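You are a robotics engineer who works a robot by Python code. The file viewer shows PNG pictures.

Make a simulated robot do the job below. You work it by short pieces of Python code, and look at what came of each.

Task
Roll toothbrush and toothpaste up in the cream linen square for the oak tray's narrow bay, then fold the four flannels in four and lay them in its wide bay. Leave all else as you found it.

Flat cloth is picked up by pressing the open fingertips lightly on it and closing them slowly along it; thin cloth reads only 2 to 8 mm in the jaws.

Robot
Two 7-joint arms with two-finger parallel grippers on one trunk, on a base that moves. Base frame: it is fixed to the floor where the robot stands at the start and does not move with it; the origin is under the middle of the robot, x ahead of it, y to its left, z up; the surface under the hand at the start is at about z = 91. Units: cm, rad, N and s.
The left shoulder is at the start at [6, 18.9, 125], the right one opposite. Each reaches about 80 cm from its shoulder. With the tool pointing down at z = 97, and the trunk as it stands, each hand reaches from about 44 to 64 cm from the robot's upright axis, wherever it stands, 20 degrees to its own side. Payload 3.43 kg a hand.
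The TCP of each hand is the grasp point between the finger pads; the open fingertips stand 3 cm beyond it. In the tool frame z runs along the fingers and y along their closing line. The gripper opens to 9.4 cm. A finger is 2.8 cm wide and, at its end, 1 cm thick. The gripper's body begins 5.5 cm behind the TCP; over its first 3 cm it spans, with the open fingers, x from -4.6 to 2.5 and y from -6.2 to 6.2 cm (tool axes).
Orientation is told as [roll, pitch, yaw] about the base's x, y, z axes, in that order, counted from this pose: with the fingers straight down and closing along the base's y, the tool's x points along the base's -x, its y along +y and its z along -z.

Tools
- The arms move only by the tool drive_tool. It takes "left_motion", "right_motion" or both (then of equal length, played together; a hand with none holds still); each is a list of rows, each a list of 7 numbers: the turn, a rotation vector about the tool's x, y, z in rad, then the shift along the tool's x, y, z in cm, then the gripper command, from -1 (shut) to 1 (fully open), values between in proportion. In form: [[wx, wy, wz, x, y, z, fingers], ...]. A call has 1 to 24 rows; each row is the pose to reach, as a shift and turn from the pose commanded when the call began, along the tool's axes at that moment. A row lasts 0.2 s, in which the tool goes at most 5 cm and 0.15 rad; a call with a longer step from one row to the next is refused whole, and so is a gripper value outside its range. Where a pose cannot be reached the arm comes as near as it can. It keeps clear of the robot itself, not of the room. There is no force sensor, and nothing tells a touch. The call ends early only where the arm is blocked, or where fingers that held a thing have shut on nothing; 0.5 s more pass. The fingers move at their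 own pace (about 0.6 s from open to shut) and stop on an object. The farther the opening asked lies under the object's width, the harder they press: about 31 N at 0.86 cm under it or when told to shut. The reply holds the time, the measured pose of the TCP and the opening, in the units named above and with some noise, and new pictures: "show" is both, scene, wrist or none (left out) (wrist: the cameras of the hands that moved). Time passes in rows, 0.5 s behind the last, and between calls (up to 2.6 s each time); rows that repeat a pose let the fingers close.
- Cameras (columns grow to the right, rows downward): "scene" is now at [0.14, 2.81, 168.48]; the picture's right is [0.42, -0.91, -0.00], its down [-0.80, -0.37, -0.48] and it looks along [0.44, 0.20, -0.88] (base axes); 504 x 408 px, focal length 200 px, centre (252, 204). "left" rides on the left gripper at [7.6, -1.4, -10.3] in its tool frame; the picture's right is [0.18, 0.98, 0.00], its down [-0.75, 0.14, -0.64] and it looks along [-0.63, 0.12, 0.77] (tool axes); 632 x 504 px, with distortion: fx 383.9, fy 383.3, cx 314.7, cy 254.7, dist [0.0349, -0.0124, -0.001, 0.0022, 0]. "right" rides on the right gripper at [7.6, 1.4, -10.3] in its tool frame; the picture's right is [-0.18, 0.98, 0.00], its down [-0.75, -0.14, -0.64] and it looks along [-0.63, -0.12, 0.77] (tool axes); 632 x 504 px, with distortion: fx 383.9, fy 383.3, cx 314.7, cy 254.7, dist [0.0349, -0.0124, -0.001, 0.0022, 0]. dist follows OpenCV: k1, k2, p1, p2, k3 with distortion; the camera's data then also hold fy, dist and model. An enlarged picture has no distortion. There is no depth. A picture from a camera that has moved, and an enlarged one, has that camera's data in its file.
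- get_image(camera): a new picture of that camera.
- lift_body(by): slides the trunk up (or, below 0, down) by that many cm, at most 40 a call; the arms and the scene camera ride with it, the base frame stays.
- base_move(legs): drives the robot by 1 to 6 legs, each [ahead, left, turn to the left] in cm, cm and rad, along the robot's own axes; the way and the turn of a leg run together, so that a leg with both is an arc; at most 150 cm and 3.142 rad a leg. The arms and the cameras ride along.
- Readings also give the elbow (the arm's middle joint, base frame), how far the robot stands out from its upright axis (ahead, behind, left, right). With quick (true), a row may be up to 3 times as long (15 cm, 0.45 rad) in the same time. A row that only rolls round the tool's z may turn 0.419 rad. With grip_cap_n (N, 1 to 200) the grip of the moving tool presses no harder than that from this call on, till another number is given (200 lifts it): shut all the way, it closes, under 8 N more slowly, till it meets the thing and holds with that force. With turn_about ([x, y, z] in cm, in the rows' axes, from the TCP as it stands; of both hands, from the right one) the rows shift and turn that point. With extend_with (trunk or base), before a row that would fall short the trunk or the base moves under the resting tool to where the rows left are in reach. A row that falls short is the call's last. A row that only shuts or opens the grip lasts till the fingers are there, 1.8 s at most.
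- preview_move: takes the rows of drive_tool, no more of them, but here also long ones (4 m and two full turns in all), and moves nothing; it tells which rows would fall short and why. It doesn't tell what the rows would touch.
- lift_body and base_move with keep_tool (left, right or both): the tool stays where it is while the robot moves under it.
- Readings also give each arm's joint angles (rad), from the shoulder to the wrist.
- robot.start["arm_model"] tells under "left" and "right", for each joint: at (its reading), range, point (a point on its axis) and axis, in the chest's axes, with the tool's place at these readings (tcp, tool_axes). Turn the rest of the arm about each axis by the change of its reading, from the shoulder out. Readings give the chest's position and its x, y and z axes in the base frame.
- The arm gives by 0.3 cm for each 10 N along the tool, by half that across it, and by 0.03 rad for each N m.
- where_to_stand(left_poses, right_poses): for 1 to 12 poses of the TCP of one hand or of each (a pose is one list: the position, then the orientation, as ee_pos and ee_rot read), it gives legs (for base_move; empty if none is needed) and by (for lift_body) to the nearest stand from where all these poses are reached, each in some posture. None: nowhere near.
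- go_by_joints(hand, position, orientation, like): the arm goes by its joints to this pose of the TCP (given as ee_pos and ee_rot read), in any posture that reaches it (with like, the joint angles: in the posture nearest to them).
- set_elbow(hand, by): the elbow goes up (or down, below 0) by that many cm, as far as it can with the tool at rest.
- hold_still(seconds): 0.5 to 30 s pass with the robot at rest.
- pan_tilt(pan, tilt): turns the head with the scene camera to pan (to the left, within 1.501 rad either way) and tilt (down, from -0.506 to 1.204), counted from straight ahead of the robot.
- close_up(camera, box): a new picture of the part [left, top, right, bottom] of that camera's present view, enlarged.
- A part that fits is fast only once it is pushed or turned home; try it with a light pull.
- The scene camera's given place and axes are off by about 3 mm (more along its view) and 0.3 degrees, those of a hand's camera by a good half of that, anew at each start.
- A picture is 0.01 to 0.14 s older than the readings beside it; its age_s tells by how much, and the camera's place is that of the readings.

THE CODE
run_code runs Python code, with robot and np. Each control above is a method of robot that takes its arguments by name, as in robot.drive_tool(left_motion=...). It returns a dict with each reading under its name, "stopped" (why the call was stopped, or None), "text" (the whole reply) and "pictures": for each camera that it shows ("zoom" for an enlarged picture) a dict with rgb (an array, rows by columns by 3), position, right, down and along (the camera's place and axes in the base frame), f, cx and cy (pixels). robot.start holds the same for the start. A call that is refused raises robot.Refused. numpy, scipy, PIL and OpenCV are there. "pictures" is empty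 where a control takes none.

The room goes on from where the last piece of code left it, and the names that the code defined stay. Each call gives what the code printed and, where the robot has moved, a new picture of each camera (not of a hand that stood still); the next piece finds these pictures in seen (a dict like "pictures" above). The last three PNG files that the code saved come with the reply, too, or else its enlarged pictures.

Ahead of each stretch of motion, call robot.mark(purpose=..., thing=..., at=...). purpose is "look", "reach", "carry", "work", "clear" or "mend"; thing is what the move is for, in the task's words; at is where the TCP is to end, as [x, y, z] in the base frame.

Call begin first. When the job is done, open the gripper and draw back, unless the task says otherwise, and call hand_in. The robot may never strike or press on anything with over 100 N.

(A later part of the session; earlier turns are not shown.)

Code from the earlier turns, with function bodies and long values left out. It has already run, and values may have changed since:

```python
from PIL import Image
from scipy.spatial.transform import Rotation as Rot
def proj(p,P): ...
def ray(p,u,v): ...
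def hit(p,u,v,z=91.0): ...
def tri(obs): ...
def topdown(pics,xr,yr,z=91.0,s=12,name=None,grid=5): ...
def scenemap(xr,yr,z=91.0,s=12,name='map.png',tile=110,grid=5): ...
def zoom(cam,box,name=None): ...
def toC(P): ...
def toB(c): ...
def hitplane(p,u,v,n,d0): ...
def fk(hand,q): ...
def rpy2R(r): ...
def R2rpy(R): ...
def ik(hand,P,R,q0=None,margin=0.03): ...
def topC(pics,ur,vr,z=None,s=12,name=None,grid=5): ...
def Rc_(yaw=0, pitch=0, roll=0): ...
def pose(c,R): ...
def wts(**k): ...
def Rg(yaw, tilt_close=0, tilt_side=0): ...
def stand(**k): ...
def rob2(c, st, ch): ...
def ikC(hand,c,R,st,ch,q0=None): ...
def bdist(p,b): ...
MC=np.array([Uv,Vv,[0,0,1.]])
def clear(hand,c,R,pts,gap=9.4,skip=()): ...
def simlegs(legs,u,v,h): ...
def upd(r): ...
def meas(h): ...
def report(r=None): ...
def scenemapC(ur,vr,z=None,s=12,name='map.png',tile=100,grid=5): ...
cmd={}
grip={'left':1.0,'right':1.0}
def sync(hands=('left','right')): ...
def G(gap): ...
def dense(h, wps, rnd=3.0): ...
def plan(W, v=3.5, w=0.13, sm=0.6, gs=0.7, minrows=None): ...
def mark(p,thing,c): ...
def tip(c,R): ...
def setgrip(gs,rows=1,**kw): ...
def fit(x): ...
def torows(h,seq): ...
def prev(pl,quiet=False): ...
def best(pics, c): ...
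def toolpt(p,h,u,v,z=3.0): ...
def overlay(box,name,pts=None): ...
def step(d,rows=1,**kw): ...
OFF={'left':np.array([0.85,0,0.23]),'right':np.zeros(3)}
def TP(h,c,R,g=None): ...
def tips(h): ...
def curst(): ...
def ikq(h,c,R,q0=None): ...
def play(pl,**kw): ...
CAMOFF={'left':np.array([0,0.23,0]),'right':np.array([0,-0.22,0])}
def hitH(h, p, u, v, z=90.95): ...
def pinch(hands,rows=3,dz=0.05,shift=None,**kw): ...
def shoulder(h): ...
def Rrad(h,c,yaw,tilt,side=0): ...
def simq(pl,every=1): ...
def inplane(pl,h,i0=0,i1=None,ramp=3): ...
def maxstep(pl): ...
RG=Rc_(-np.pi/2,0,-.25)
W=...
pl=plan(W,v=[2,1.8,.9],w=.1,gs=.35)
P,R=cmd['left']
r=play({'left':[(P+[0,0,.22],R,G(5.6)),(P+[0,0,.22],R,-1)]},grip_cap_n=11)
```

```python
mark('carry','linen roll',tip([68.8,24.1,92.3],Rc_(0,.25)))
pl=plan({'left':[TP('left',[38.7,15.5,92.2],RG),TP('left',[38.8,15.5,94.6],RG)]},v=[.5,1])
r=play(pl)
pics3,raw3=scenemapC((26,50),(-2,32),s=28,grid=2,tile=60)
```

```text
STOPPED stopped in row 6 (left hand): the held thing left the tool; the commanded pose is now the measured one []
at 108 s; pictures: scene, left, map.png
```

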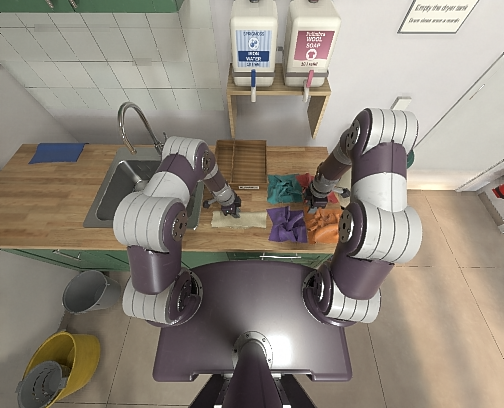

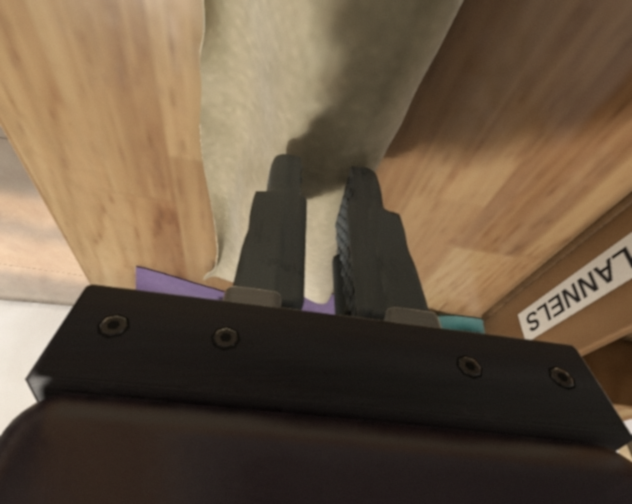

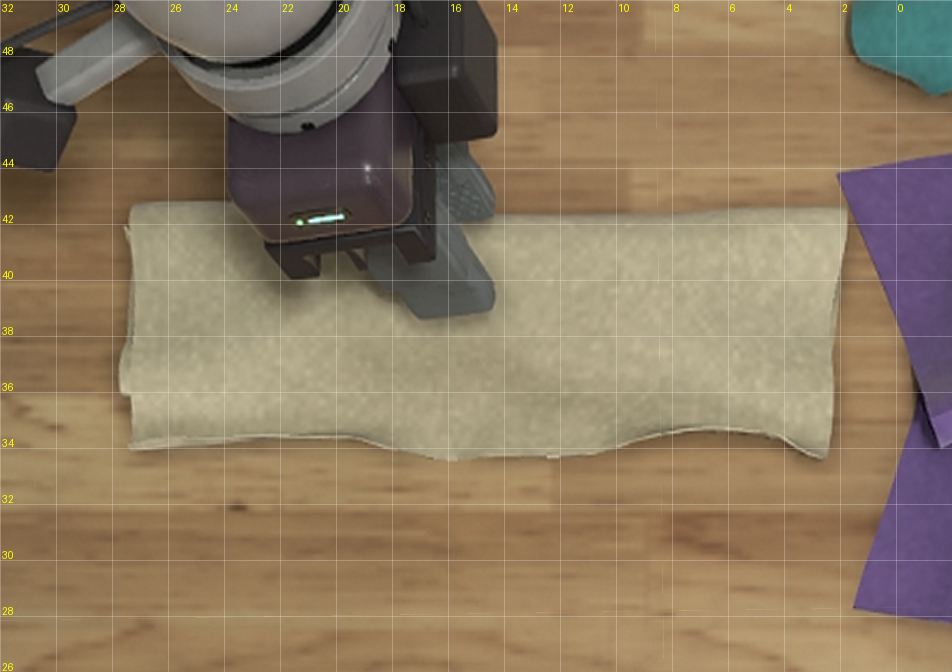

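```python
sync(['left']);grip['left']=G(1.0)
RG=Rc_(-np.pi/2,.12,-.1)
def lowz(R,gap,hw=1.1):
    # how far the lowest finger-tip corner lies under the tip centre
    RC=MC@R;return -min((RC@[x,y,0])[2] for x in(-hw,hw) for y in(-gap/2-.55,gap/2+.55))
z0=90.88+lowz(RG,8.9);print(z0,90.88+lowz(RG,4.5))
W={'left':[TP('left',[38.0,16,95.8],Rc_(-np.pi/2,.06,-.17),G(7)),TP('left',[37.55,16,94.2],RG,G(8.9)),TP('left',[37.55,16,z0-.15],RG)]}
pl=plan(W,v=[1.5,1.5,1.0],w=.1,gs=.35)
mark('mend','linen roll',W['left'][-1][0])
r=play(pl,grip_cap_n=30)
pics3,raw3=scenemapC((26,50),(-2,32),s=28,grid=2,tile=60)
```

```text
91.5871161871676 91.32418847813626
left 9 rows; err [-0.03 -0.05  0.11] rot 0.004 gap 8.9 J5,6,7 [0.855, 0.087, -2.154]
at 110 s; pictures: scene, left, map.png
```

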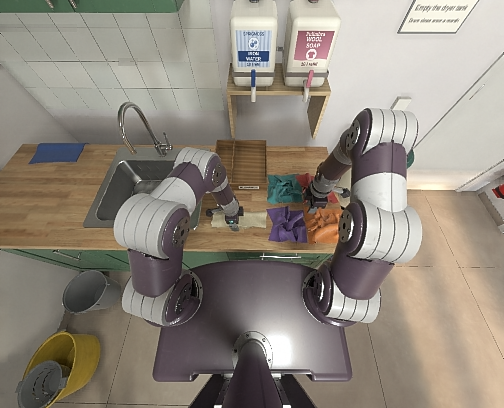

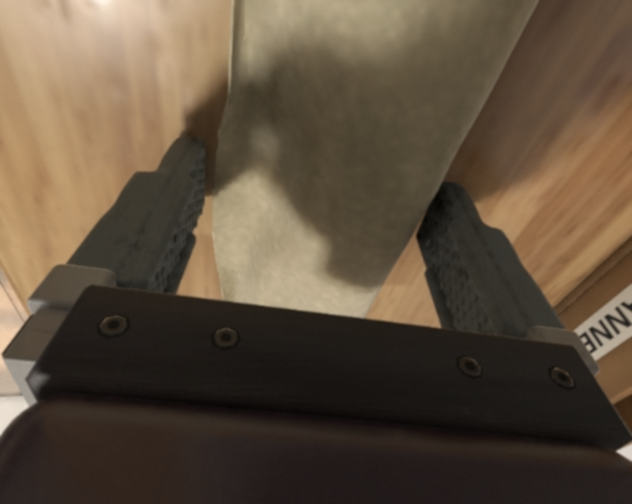

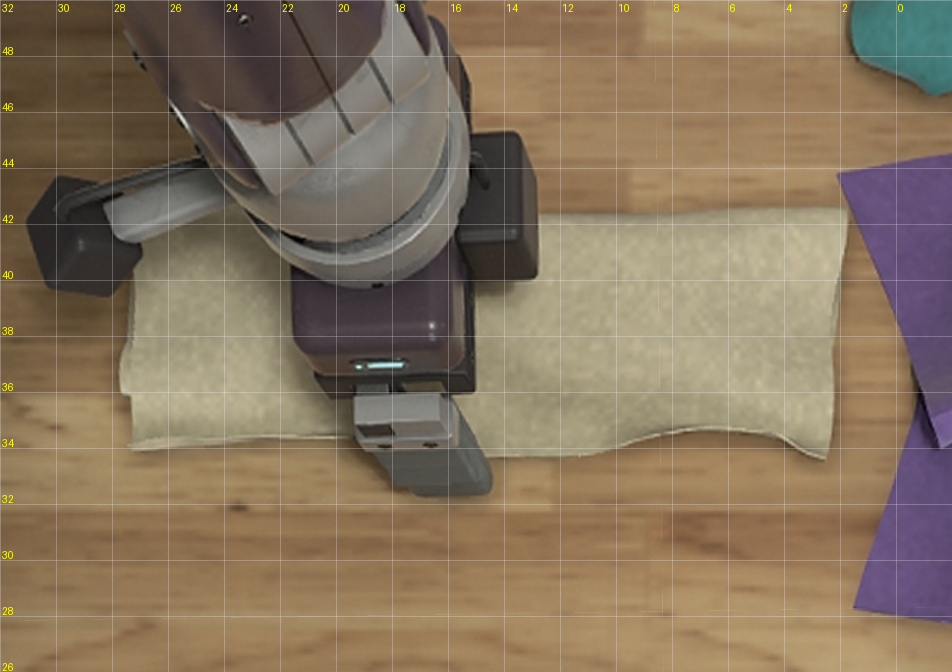

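```python
rows=[]
for g in (8.0,7.1,6.2,5.3):
    f=(8.9-g)/4.4
    c,R,_=TP('left',[37.55+1.2*f,16,90.88+lowz(RG,g)-.17],RG);rows.append((toB(c),R,G(g)))
c,R,_=TP('left',[38.75,16,90.88+lowz(RG,4.6)-.12],RG);rows+= [(toB(c),R,G(4.6)),(toB(c),R,-1)]
r=play({'left':rows},grip_cap_n=13)
pics3,raw3=scenemapC((26,50),(-2,32),s=28,grid=2,tile=60)
```

```text
left 6 rows; err [-0.29 -0.04  0.12] rot 0.01 gap 4.48 J5,6,7 [0.808, 0.091, -2.114]
at 114 s; pictures: scene, left, map.png
```

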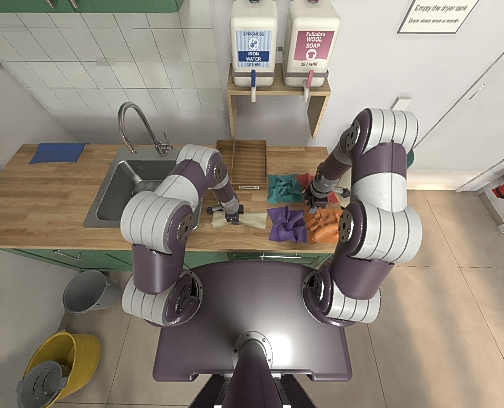

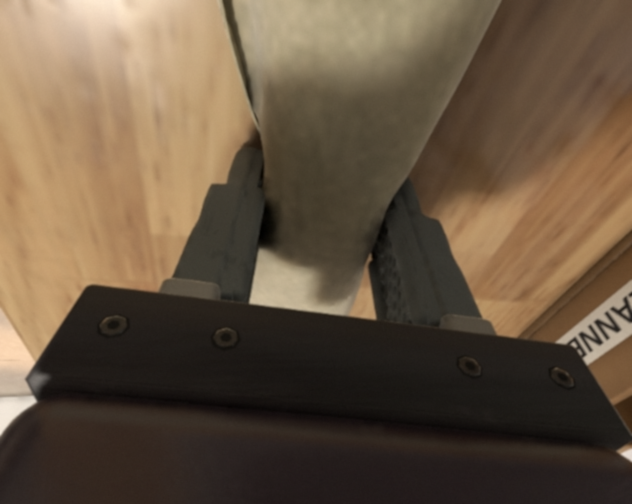

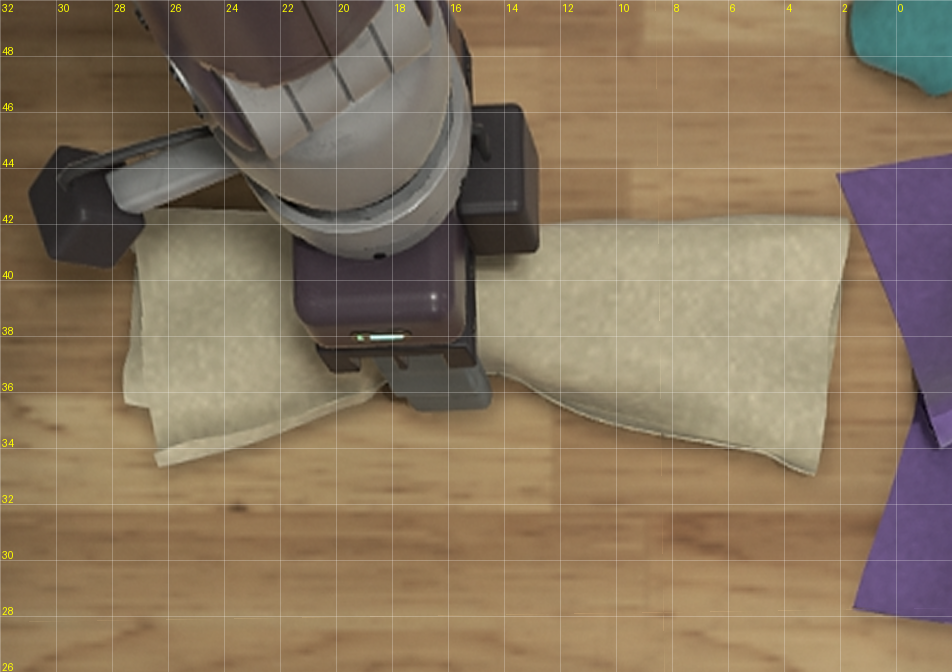

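```python
before=robot.get_image(camera='left')['pictures']['left']
P,R=cmd['left'];mark('carry','linen roll',tip([68.4,24.1,92.3],Rc_(0,.2)))
r=play({'left':[(P+MC.T@np.array([-.2*min(1,z),0,z]),R,-1) for z in (.2,.4,.65,.9,1.2,1.55,1.9,2.2)]})
pics3,raw3=scenemapC((26,50),(-2,32),s=28,grid=2,tile=60)
```

```text
left 8 rows; err [-0.57  0.07 -0.15] rot 0.018 gap 4.51 J5,6,7 [0.771, 0.096, -2.079]
at 116 s; pictures: scene, left, map.png
```

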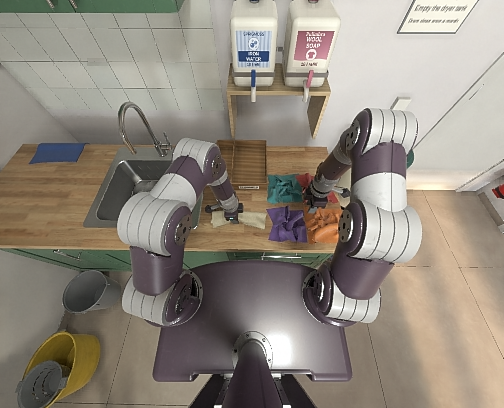

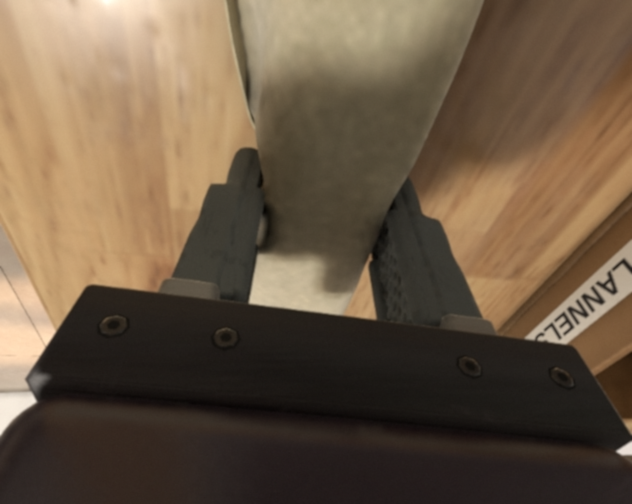

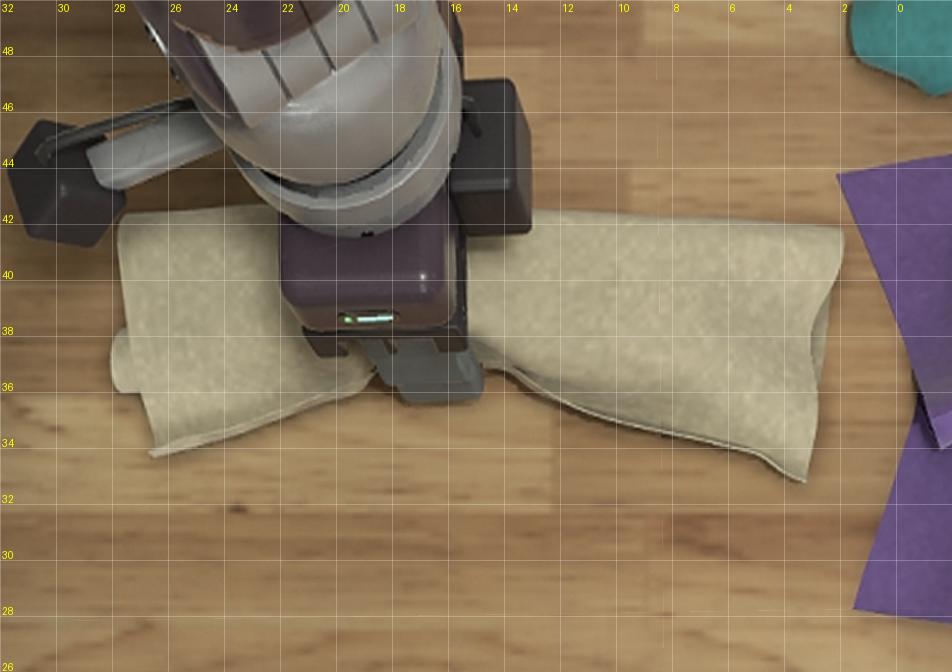

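```python
sync(['left'])
Rz=lambda a: Rot.from_euler('z',a).as_matrix()
W={'left':[TP('left',[39.5,16.3,97.5],RG),TP('left',[44,19,101.5],Rz(.45)@RG),TP('left',[51,22.5,103],Rz(1.1)@RG),TP('left',[57,24.1,103],Rz(np.pi/2)@RG)]}
pl=plan(W,v=[1.3,2,2.5,2.5],w=.11)
if prev(pl,True): r=play(pl)
pics3,raw3=scenemapC((36,86),(4,40),z=104,s=18,grid=2,tile=80)
```

```text
left 19 rows; err [ 0.39 -0.34  0.54] rot 0.024 gap 4.48 J5,6,7 [-0.178, 0.728, 0.244]
at 120 s; pictures: scene, left, map.png
```

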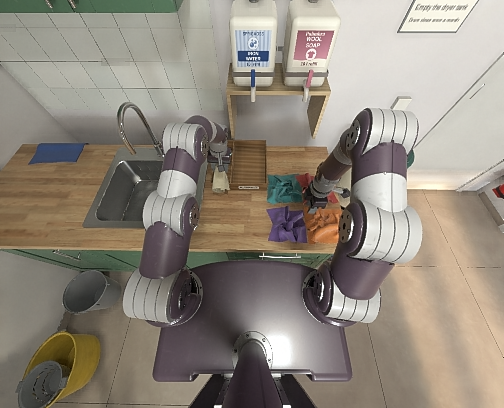

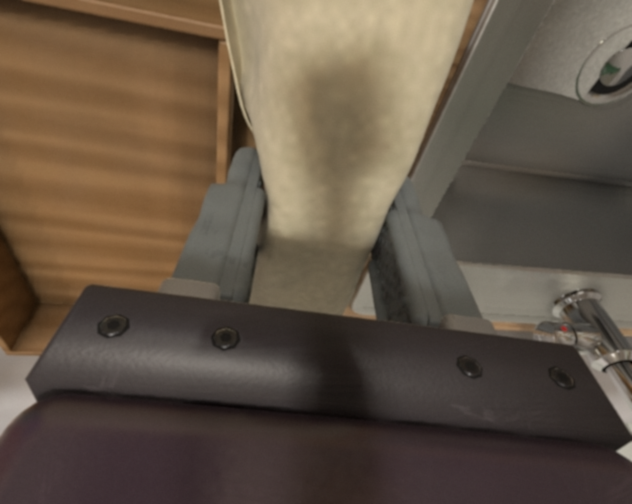

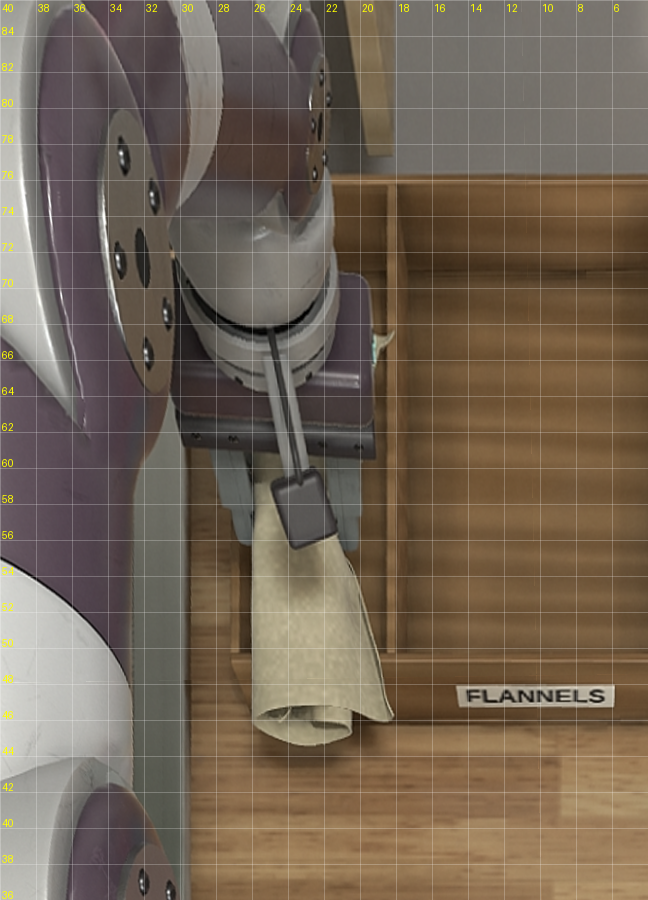

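```python
Lp=seen['left']
def toolx(p,h,u,v,x=1.3):
    P,R=meas(h);d=ray(p,u,v);o=R.T@(p['position']-P);dd=R.T@d;return o+dd*(x-o[0])/dd[0]
print([toolx(Lp,'left',*uv) for uv in [(262,150),(237,152),(228,184),(212,185),(175,276),(250,300),(160,290)]])
mark('carry','linen roll',tip([68.4,24.1,92.3],Rc_(0,.2)))
r=upd(robot.base_move(legs=[[4.4,0,-0.014]]))
r=upd(robot.lift_body(by=-4));sync();report();print(tips('left'),tips('right'))
def Rbay(f,a): return Rc_(0,f,a)
W={'left':[TP('left',[68.35,25.0,100.5],Rbay(.24,.42)),TP('left',[68.35,25.0,98],Rbay(.22,.42))]}
pl=plan(W,v=[2,1.2],w=.08);prev(pl)
for c,R in [([68.35,24.2,92.2],Rbay(.2,.03)),([68.35,25,98],Rbay(.22,.42))]: print(ikq('left',TP('left',c,R)[0],R)[:2])
```

```text
[array([ 1.3 , -2.23,  2.81]), array([ 1.3 , -3.05,  2.32]), array([ 1.3 , -2.98,  0.12]), array([ 1.3 , -3.42, -0.08]), array([ 1.3 , -3.42, -4.06]), array([ 1.3 , -1.72, -4.49]), array([ 1.3 , -3.6 , -4.52])]
t=123.1 stop=None base=[1.94 8.22],-0.004 chest z=127.89
 left: [ 62.47  22.37 102.85] z[ 0.12  0.1  -0.99] x[-0.99  0.01 -0.12] gap 4.48 q[-0.13  1.18 -0.13  1.25 -0.17  0.73  0.24] el[ 37.5   23.36 138.81]
 right: [ 41.97 -15.75 102.04] z[ 0.  0. -1.] x[-0.01 -1.    0.  ] gap 2.59 q[ 0.14  0.49  0.53  1.81 -0.01  0.31 -1.7 ] el[ 30.14 -13.81 147.31]
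[61.99 22.67 99.66] [ 41.97 -15.75  99.04]
8 rows: left hand would fall short: row 6, 7, 8 (row 6: joint 6 at its end (1 is at the shoulder); short by 0.7 cm and 0.017 rad; another posture of the arm reaches the last pose; with extend_with the robot looks for a place from which the rows are in reach)
(array([-0.06,  1.59, -0.2 ,  0.75, -0.06,  0.81,  0.1 ]), np.float64(0.000154862231088606))
(array([-0.2 ,  1.49, -0.22,  0.85, -0.57,  0.93,  0.52]), np.float64(0.5307063294853066))
at 123 s; pictures: scene, right, left
```

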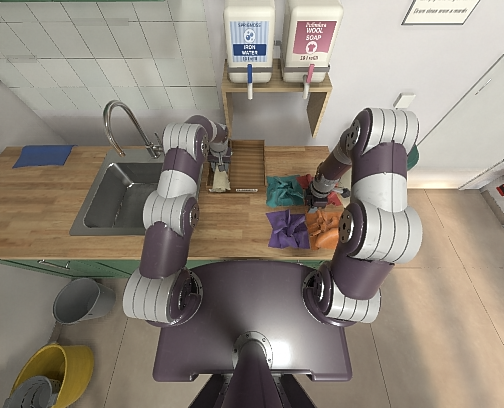

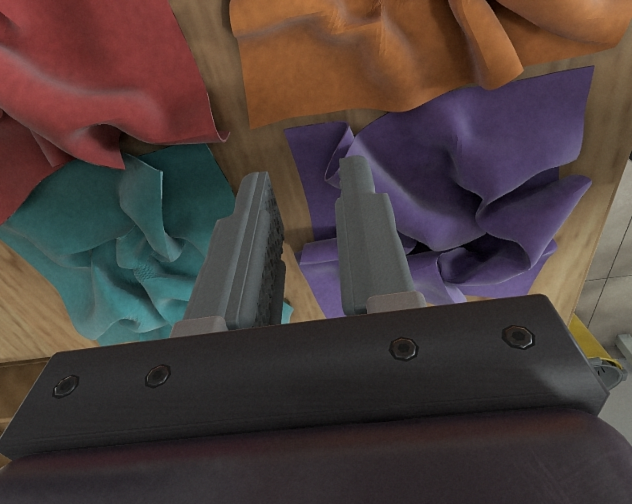

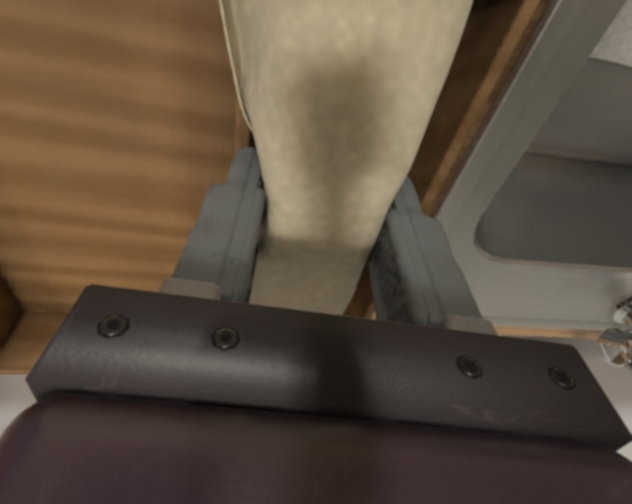

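```python
W={'left':[TP('left',[66,24.4,101.2],Rbay(.22,.22)),TP('left',[68.3,25.0,100.4],Rbay(.3,.4)),TP('left',[68.35,25.0,98.3],Rbay(.27,.4))]}
pl=plan(W,v=[1.8,1.5,1.1],w=.08)
if prev(pl): r=play(pl)
pics3,raw3=scenemapC((48,88),(10,36),z=96.6,s=22,grid=2,tile=70)
```

```text
8 rows: every row is in reach
left 8 rows; err [ 0.04  0.09 -0.04] rot 0.003 gap 4.48 J5,6,7 [-0.595, 0.869, 0.564]
at 125 s; pictures: scene, left, map.png
```

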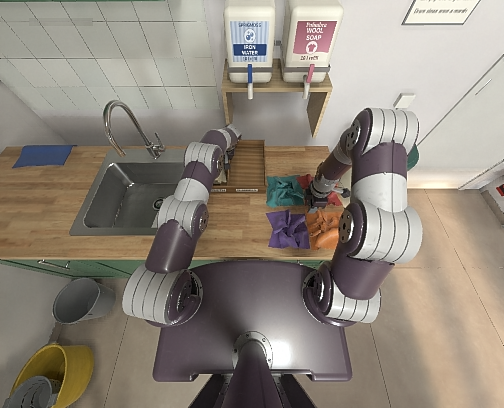

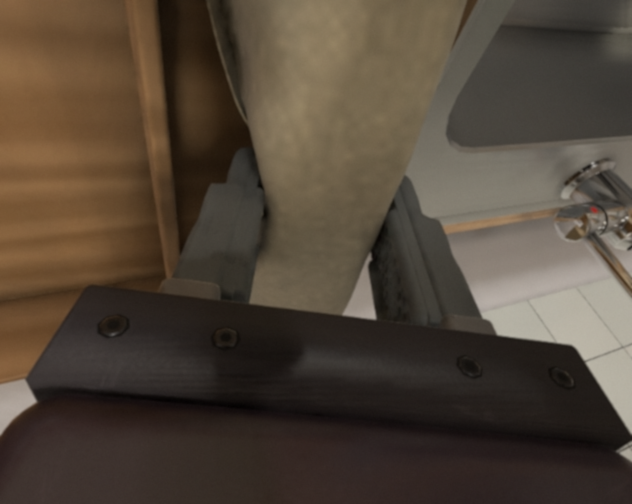

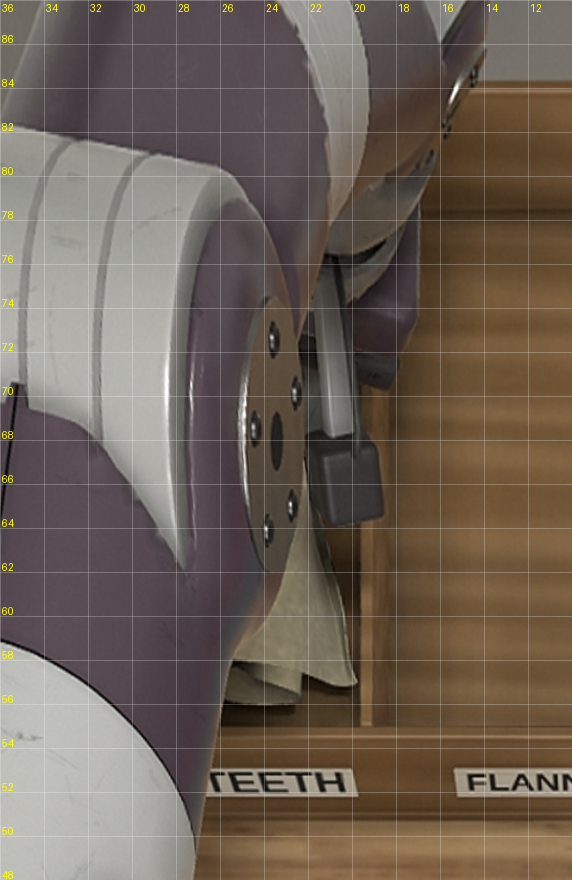

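```python
W={'left':[TP('left',[68.5,25.0,96.3],Rbay(.22,.38)),TP('left',[68.5,24.75,94.3],Rbay(.2,.25)),TP('left',[68.5,24.35,92.6],Rbay(.19,.12))]}
pl=plan(W,v=[1,.9,.7],w=.07)
if prev(pl): r=play(pl)
pics3,raw3=scenemapC((48,88),(10,36),z=92.5,s=22,grid=2,tile=70)
```

```text
8 rows: every row is in reach
left 8 rows; err [ 0.09  0.1  -0.08] rot 0.002 gap 4.48 J5,6,7 [-0.173, 0.89, 0.188]
at 128 s; pictures: scene, left, map.png
```

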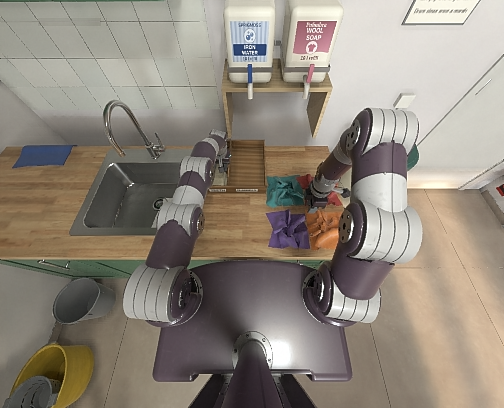

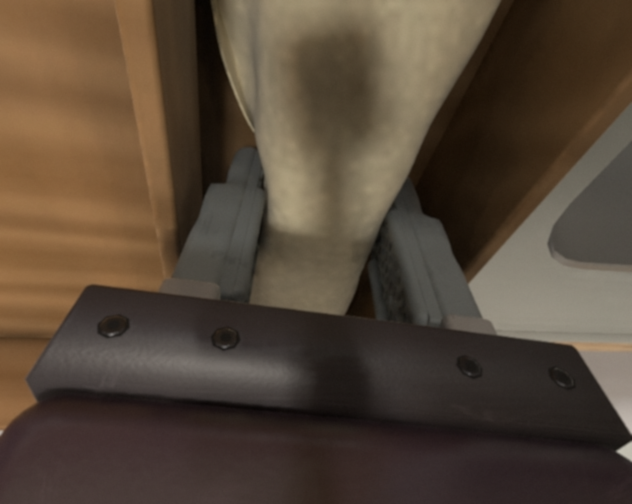

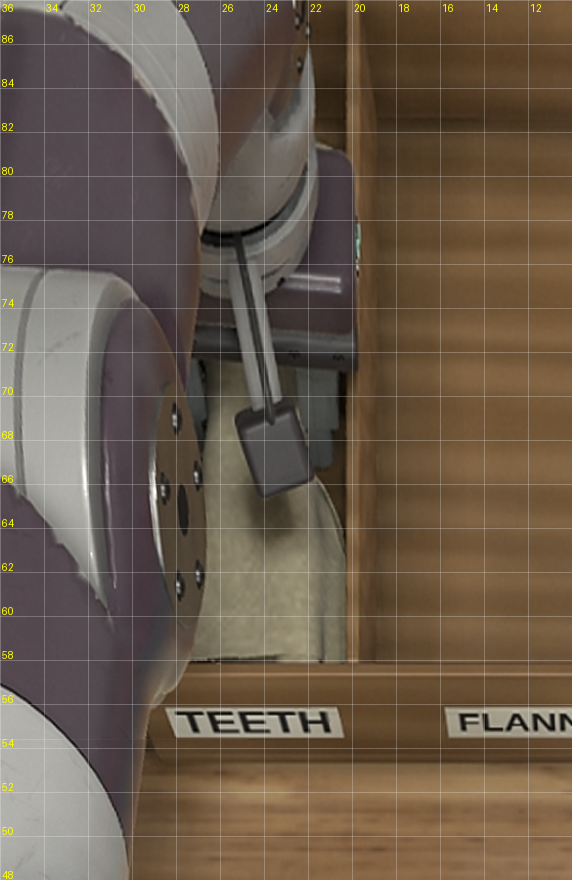

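```python
r=play(plan({'left':[TP('left',[68.45,24.15,92.2],Rbay(.18,.06))]},v=.3,w=.04,sm=.3))
mark('clear','linen roll',tip([55,18,106],Rc_(0)))
r=setgrip({'left':G(5.4)},grip_cap_n=30)
W={'left':[TP('left',[68.3,24.0,96],Rbay(.2,.04)),TP('left',[66.5,23.8,100.5],Rbay(.24,0)),TP('left',[52,24,104],Rc_(-.6,.1),G(3.5)),TP('left',[42,20,104],Rc_(-1.2,0),G(2.8))]}
pl=plan(W,v=[1.2,2.2,4,4],w=.13)
if prev(pl): r=play(pl)
pics3,raw3=scenemapC((50,88),(-2,34),z=93,s=20,grid=2,tile=70)
```

```text
left 3 rows; err [ 0.08  0.15 -0.1 ] rot 0.008 gap 4.48 J5,6,7 [-0.103, 0.897, 0.133]
left 1 rows; err [-0.02  0.38 -0.18] rot 0.007 gap 5.38 J5,6,7 [-0.103, 0.887, 0.133]
16 rows: every row is in reach
left 16 rows; err [-0.05  0.33 -0.11] rot 0.007 gap 2.88 J5,6,7 [-0.005, 0.424, -1.0]
at 134 s; pictures: scene, left, map.png
```

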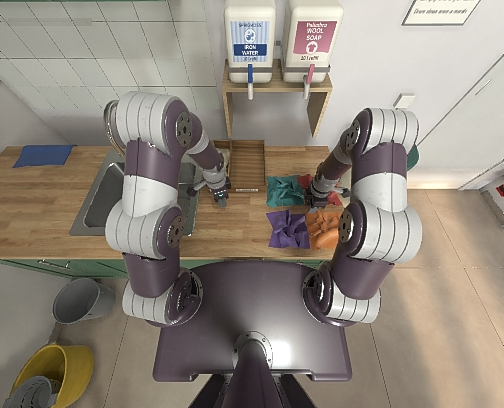

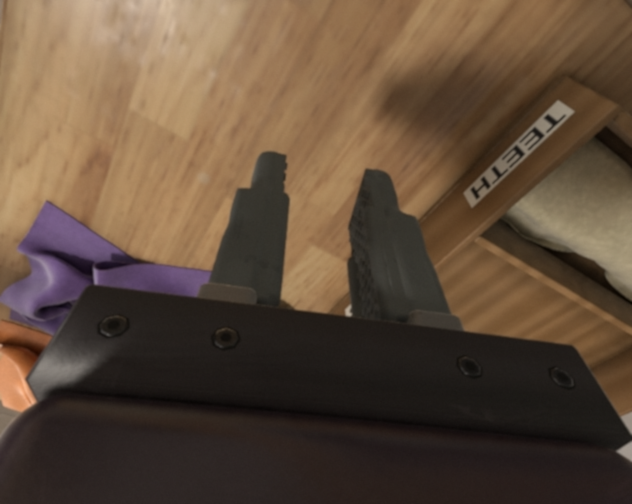

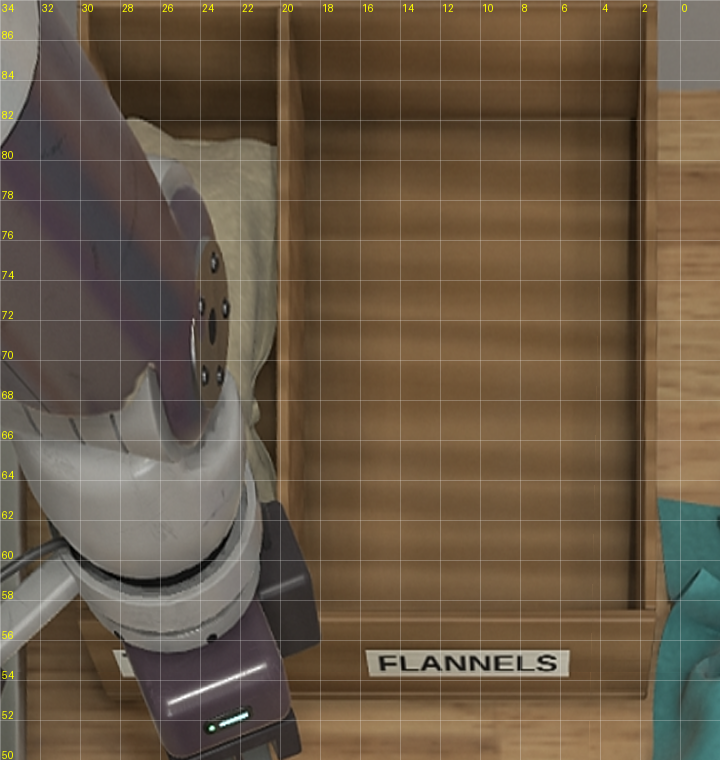

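```python
mark('reach','purple flannel',[29,-14.5,94])
r=upd(robot.base_move(legs=[[-8.3,-7.5,0.004]]));sync();report()
pics4,raw4=scenemapC((22,88),(-36,32),s=15,grid=5,tile=80)
```

```text
t=135.8 stop=None base=[-6.64  0.69],0.003 chest z=127.88
 left: [ 34.49  13.04 107.09] z[-0.01  0.   -1.  ] x[-0.37  0.93  0.  ] gap 2.88 q[-0.19  0.57  0.15  2.   -0.01  0.43 -1.  ] el[ 20.38  15.66 151.  ]
 right: [ 33.84 -22.97 102.02] z[-0. -0. -1.] x[-0.01 -1.    0.  ] gap 2.59 q[ 0.14  0.49  0.53  1.8  -0.01  0.32 -1.7 ] el[ 21.98 -21.3  147.2 ]
at 136 s; pictures: scene, right, left, map.png
```

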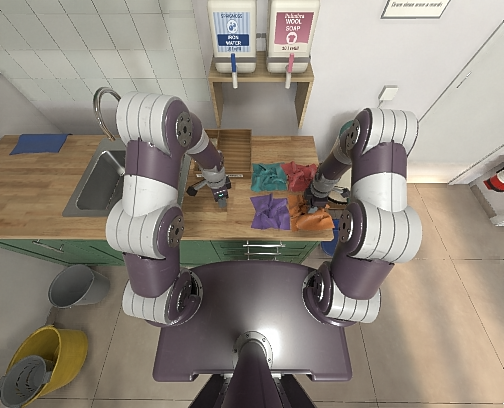

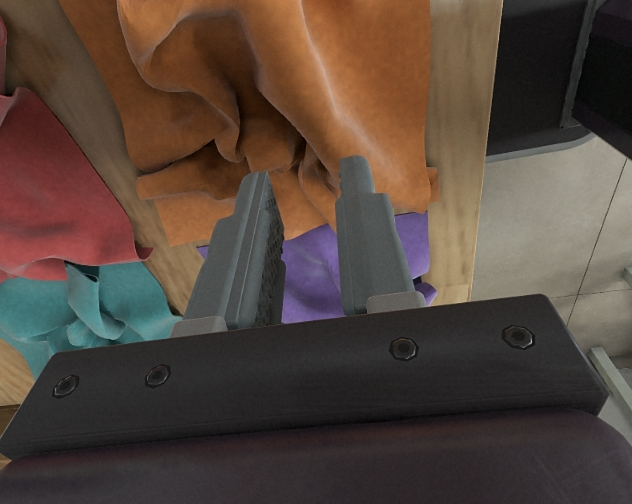

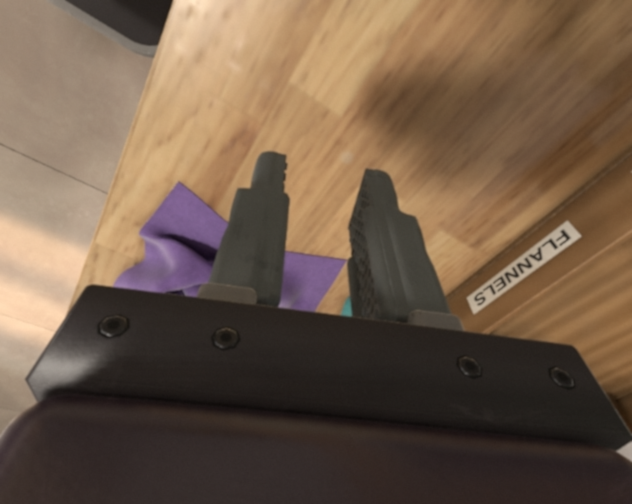

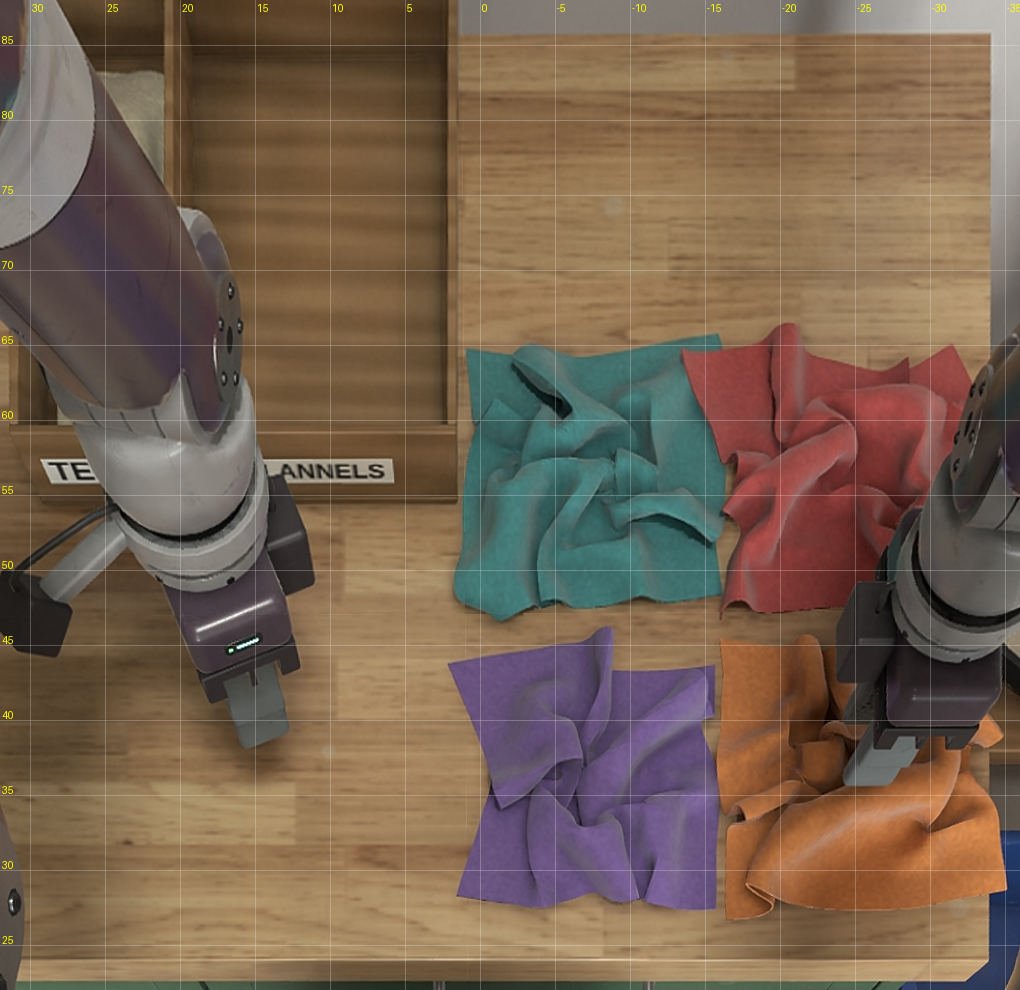

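```python
RLh=Rc_(-np.pi/2);RRh=Rc_(np.pi/2)
W={'left':[TP('left',[31,3,98],RLh,G(2.6)),TP('left',[29.15,0,94],RLh)],'right':[TP('right',[30,-16.5,97.5],RRh,G(2.6)),TP('right',[28.6,-14.2,94],RRh)]}
pl=plan(W,v=[3.5,2.2],w=.13)
if prev(pl,True): r=play(pl)
def handmap(h,c,half=6,s=40,z=90.95,name=None,p=None):
    # top-down view, in true counter coordinates, from a hand camera
    p=dict(robot.get_image(camera=h)['pictures'][h] if p is None else p)
    R=meas(h)[1];p['position']=p['position']-R@CAMOFF[h]-MC.T@OFF[h]
    return topC([p],(c[0]-half,c[0]+half),(c[1]-half,c[1]+half),z,s,name,1)
handmap('left',(29,0),name='a.png');handmap('right',(29,-14),name='b.png');
```

```text
left 8 rows; err [ 0.02 -0.08 -0.01] rot 0.004 gap 2.59 J5,6,7 [-0.014, 0.223, -0.983]
right 8 rows; err [-0.11 -0.01  0.  ] rot 0.004 gap 2.59 J5,6,7 [0.023, 0.065, -1.464]
at 138 s; pictures: scene, right, left, a.png, b.png
```

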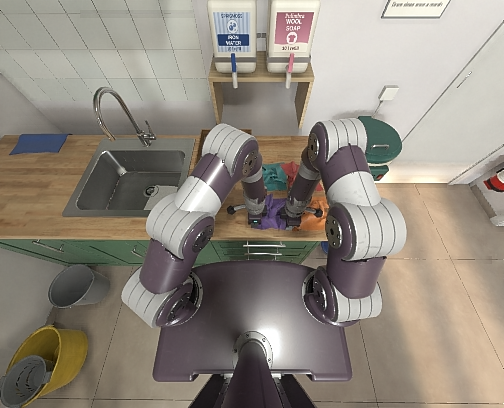

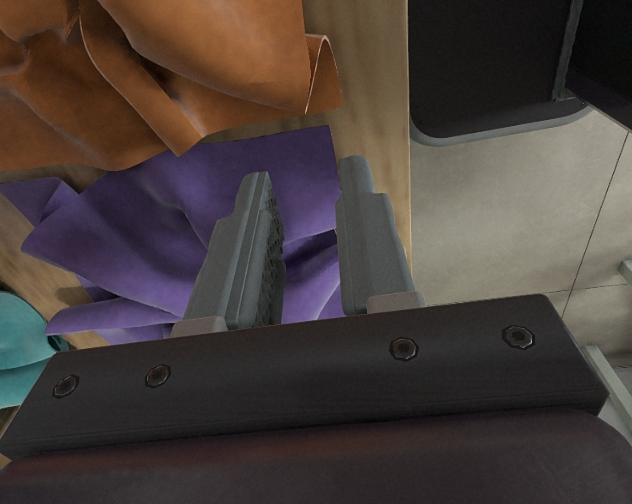

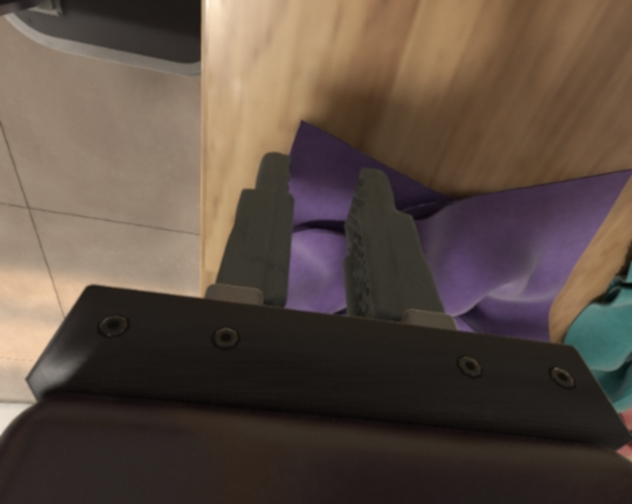

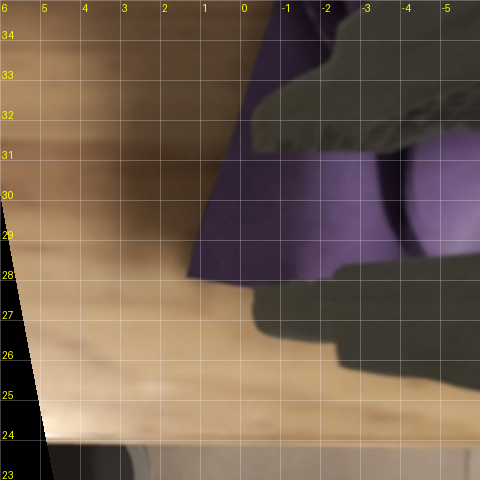

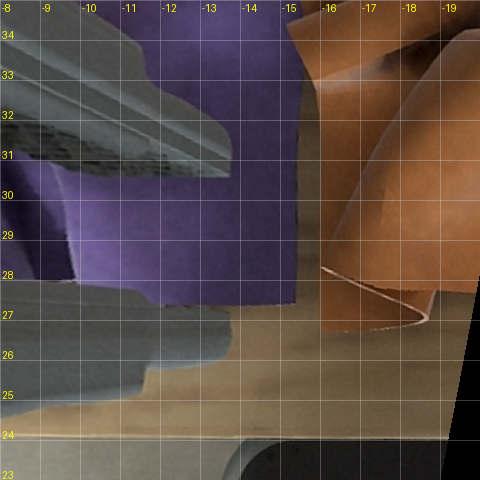

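```python
def pinch(hands,rows=3,dz=0.05,shift=None,**kw):
    pl={}
    for h in hands:
        s=np.zeros(3) if shift is None else MC.T@np.array(shift[h],float)
        g0=grip[h];gs=[g0+(G(1.3)-g0)*(i+1)/rows for i in range(rows)]+[-1]
        pl[h]=[(cmd[h][0]+(s+[0,0,dz])*min(1,(i+1)/(rows+1)),cmd[h][1],g) for i,g in enumerate(gs)]
    return play(pl,**kw)
sync()
pl=plan({'left':[TP('left',[28.9,-.1,91.8],RLh),TP('left',[28.9,-.1,90.68],RLh)],'right':[TP('right',[28.55,-13.9,91.8],RRh),TP('right',[28.55,-13.9,90.68],RRh)]},v=[1.4,.6])
r=play(pl)
mark('work','purple flannel',toC(cmd['right'][0]))
r=pinch(['left','right'],grip_cap_n=40)
zl=zoom('left',[200,70,440,262],'a.png');zr=zoom('right',[190,70,430,262],'b.png')
```

```text
left 5 rows; err [-0.01  0.04  0.26] rot 0.005 gap 2.59 J5,6,7 [-0.019, 0.164, -0.974]
right 5 rows; err [0.11 0.05 0.26] rot 0.009 gap 2.59 J5,6,7 [-0.136, 0.042, -1.281]
left 4 rows; err [0.05 0.06 0.22] rot 0.007 gap 0.19 J5,6,7 [0.033, 0.164, -1.037]
right 4 rows; err [0.11 0.05 0.21] rot 0.006 gap 0.26 J5,6,7 [-0.131, 0.038, -1.288]
at 141 s; pictures: scene, right, left, a.png, b.png
```

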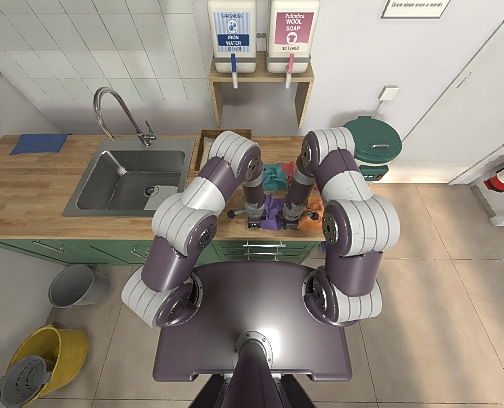

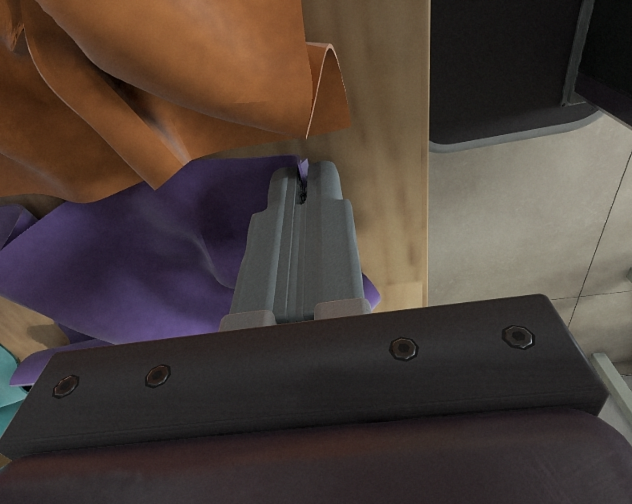

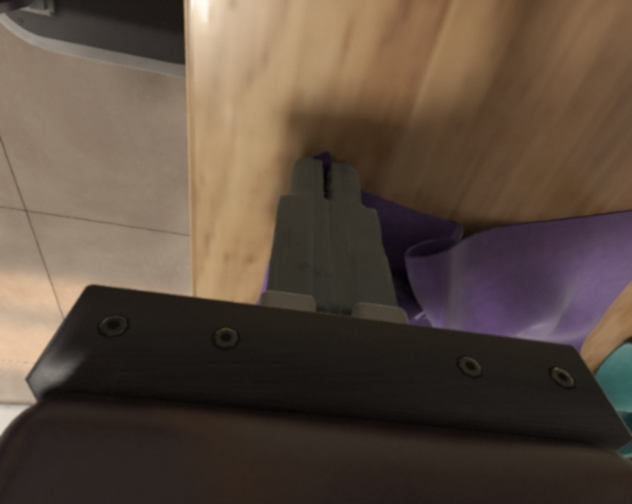

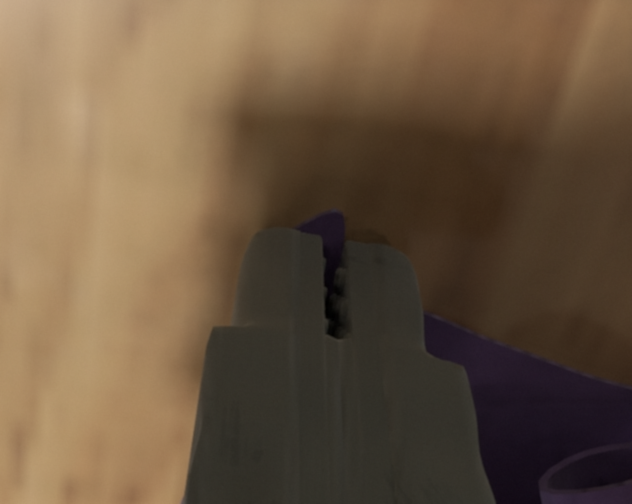

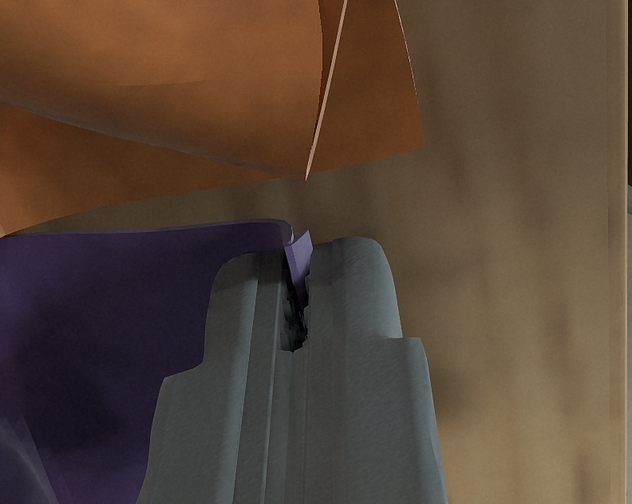

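```python
mark('work','purple flannel',[36,-7,118])
W={'left':[TP('left',[29.5,.8,94],RLh),TP('left',[32.5,5,104],RLh),TP('left',[36,11.3,114.5],Rrad('left',[36,11.3],-np.pi/2,.12))],
   'right':[TP('right',[29.4,-13.9,94],RRh),TP('right',[32.5,-12,104],RRh),TP('right',[36,-7.2,114.5],Rrad('right',[36,-7.2],np.pi/2,.12))]}
pl=plan(W,v=[1.5,2.8,2.8],w=.1)
if prev(pl,True): r=play(pl)
zc=zoom('scene',[205,150,305,231],'z0.png')
```

```text
left 13 rows; err [-0.09  0.09 -0.09] rot 0.003 gap 0.19 J5,6,7 [0.0, 0.606, -1.354]
right 13 rows; err [ 0.1   0.14 -0.01] rot 0.006 gap 0.26 J5,6,7 [-0.01, 0.639, -1.264]
at 145 s; pictures: scene, right, left, z0.png
```

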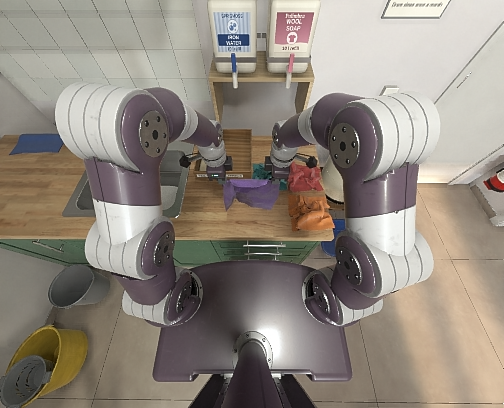

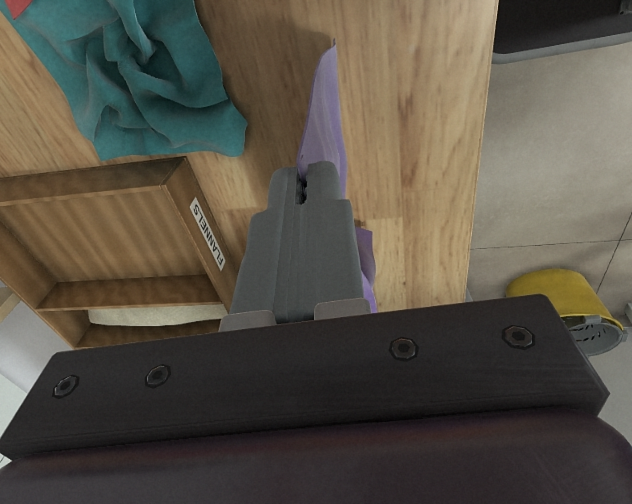

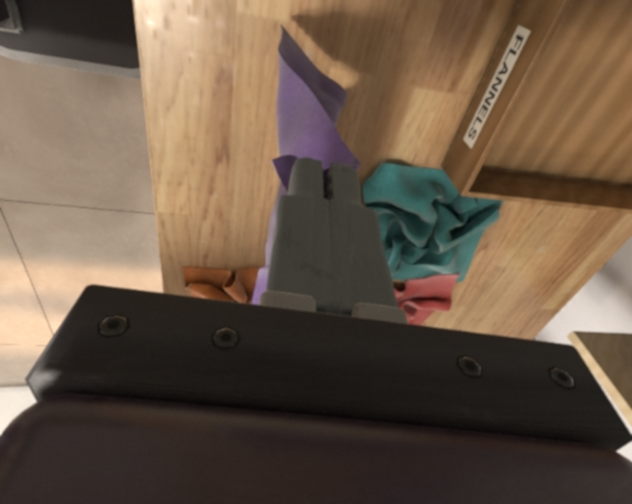

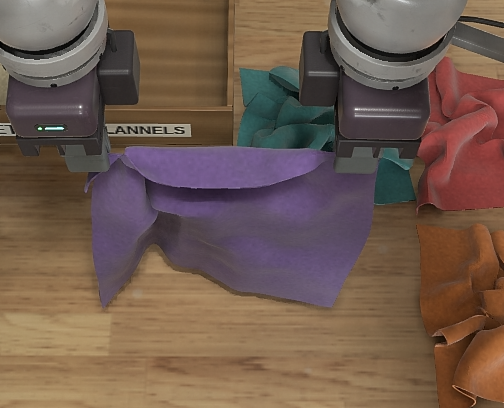

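```python
def corr(h,p):
    p=dict(p);R=meas(h)[1];p['position']=p['position']-R@CAMOFF[h]-MC.T@OFF[h];return p
Lp=corr('left',seen['left']);Rp=corr('right',seen['right'])
for n,o in [('BR',[(zc,335,307),(Rp,333,38)]),('BL',[(zc,104,309),(Lp,282,27)]),('BL2',[(zc,104,309),(Rp,372,231)]),('fold',[(zc,152,243),(Lp,346,92)])]:
    X,e=tri(o);print(n,toC(X),e)
print(tips('left'),tips('right'))
```

```text
BR [36.54 -7.41 91.69] [array([-4.1, -3.5]), array([ 3. , -6.1])]
BL [35.16 12.48 93.34] [array([ 2. , -1.6]), array([-1.5, -3. ])]
BL2 [35.41 12.78 92.65] [array([-0.3, -0.6]), array([ 0.3, -0.4])]
fold [41.14  8.66 94.42] [array([ 0. , -0.1]), array([-0., -0.])]
[ 35.91  11.39 114.41] [ 36.1   -7.07 114.49]
at 145 s; pictures: none, as the robot has not moved
```

```python
def both(u,z,vc,half,t,g=None,du=0,dz=0):
    return {'left':TP('left',[u+du,vc+half,z+dz],Rrad('left',[u+du,vc+half],-np.pi/2,t),g),'right':TP('right',[u-du,vc-half,z-dz],Rrad('right',[u-du,vc-half],np.pi/2,t),g)}
def W2(lst): return {h:[b[h] for b in lst] for h in('left','right')}
W=W2([both(33,116.5,5.5,10.2,.14),both(30.5,116.3,8,10.45,.1)])
pl=plan(W,v=[1.6,1.3],w=.1)
mark('work','purple flannel',W['right'][-1][0])
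if prev(pl,True): r=play(pl)
zc=zoom('scene',[190,155,290,236],'z0.png')
```

```text
left 8 rows; err [-0.07  0.11 -0.04] rot 0.011 gap 0.19 J5,6,7 [0.019, 0.609, -1.56]
right 8 rows; err [0.05 0.28 0.03] rot 0.009 gap 0.26 J5,6,7 [-0.003, 0.668, -1.089]
at 147 s; pictures: scene, right, left, z0.png
```

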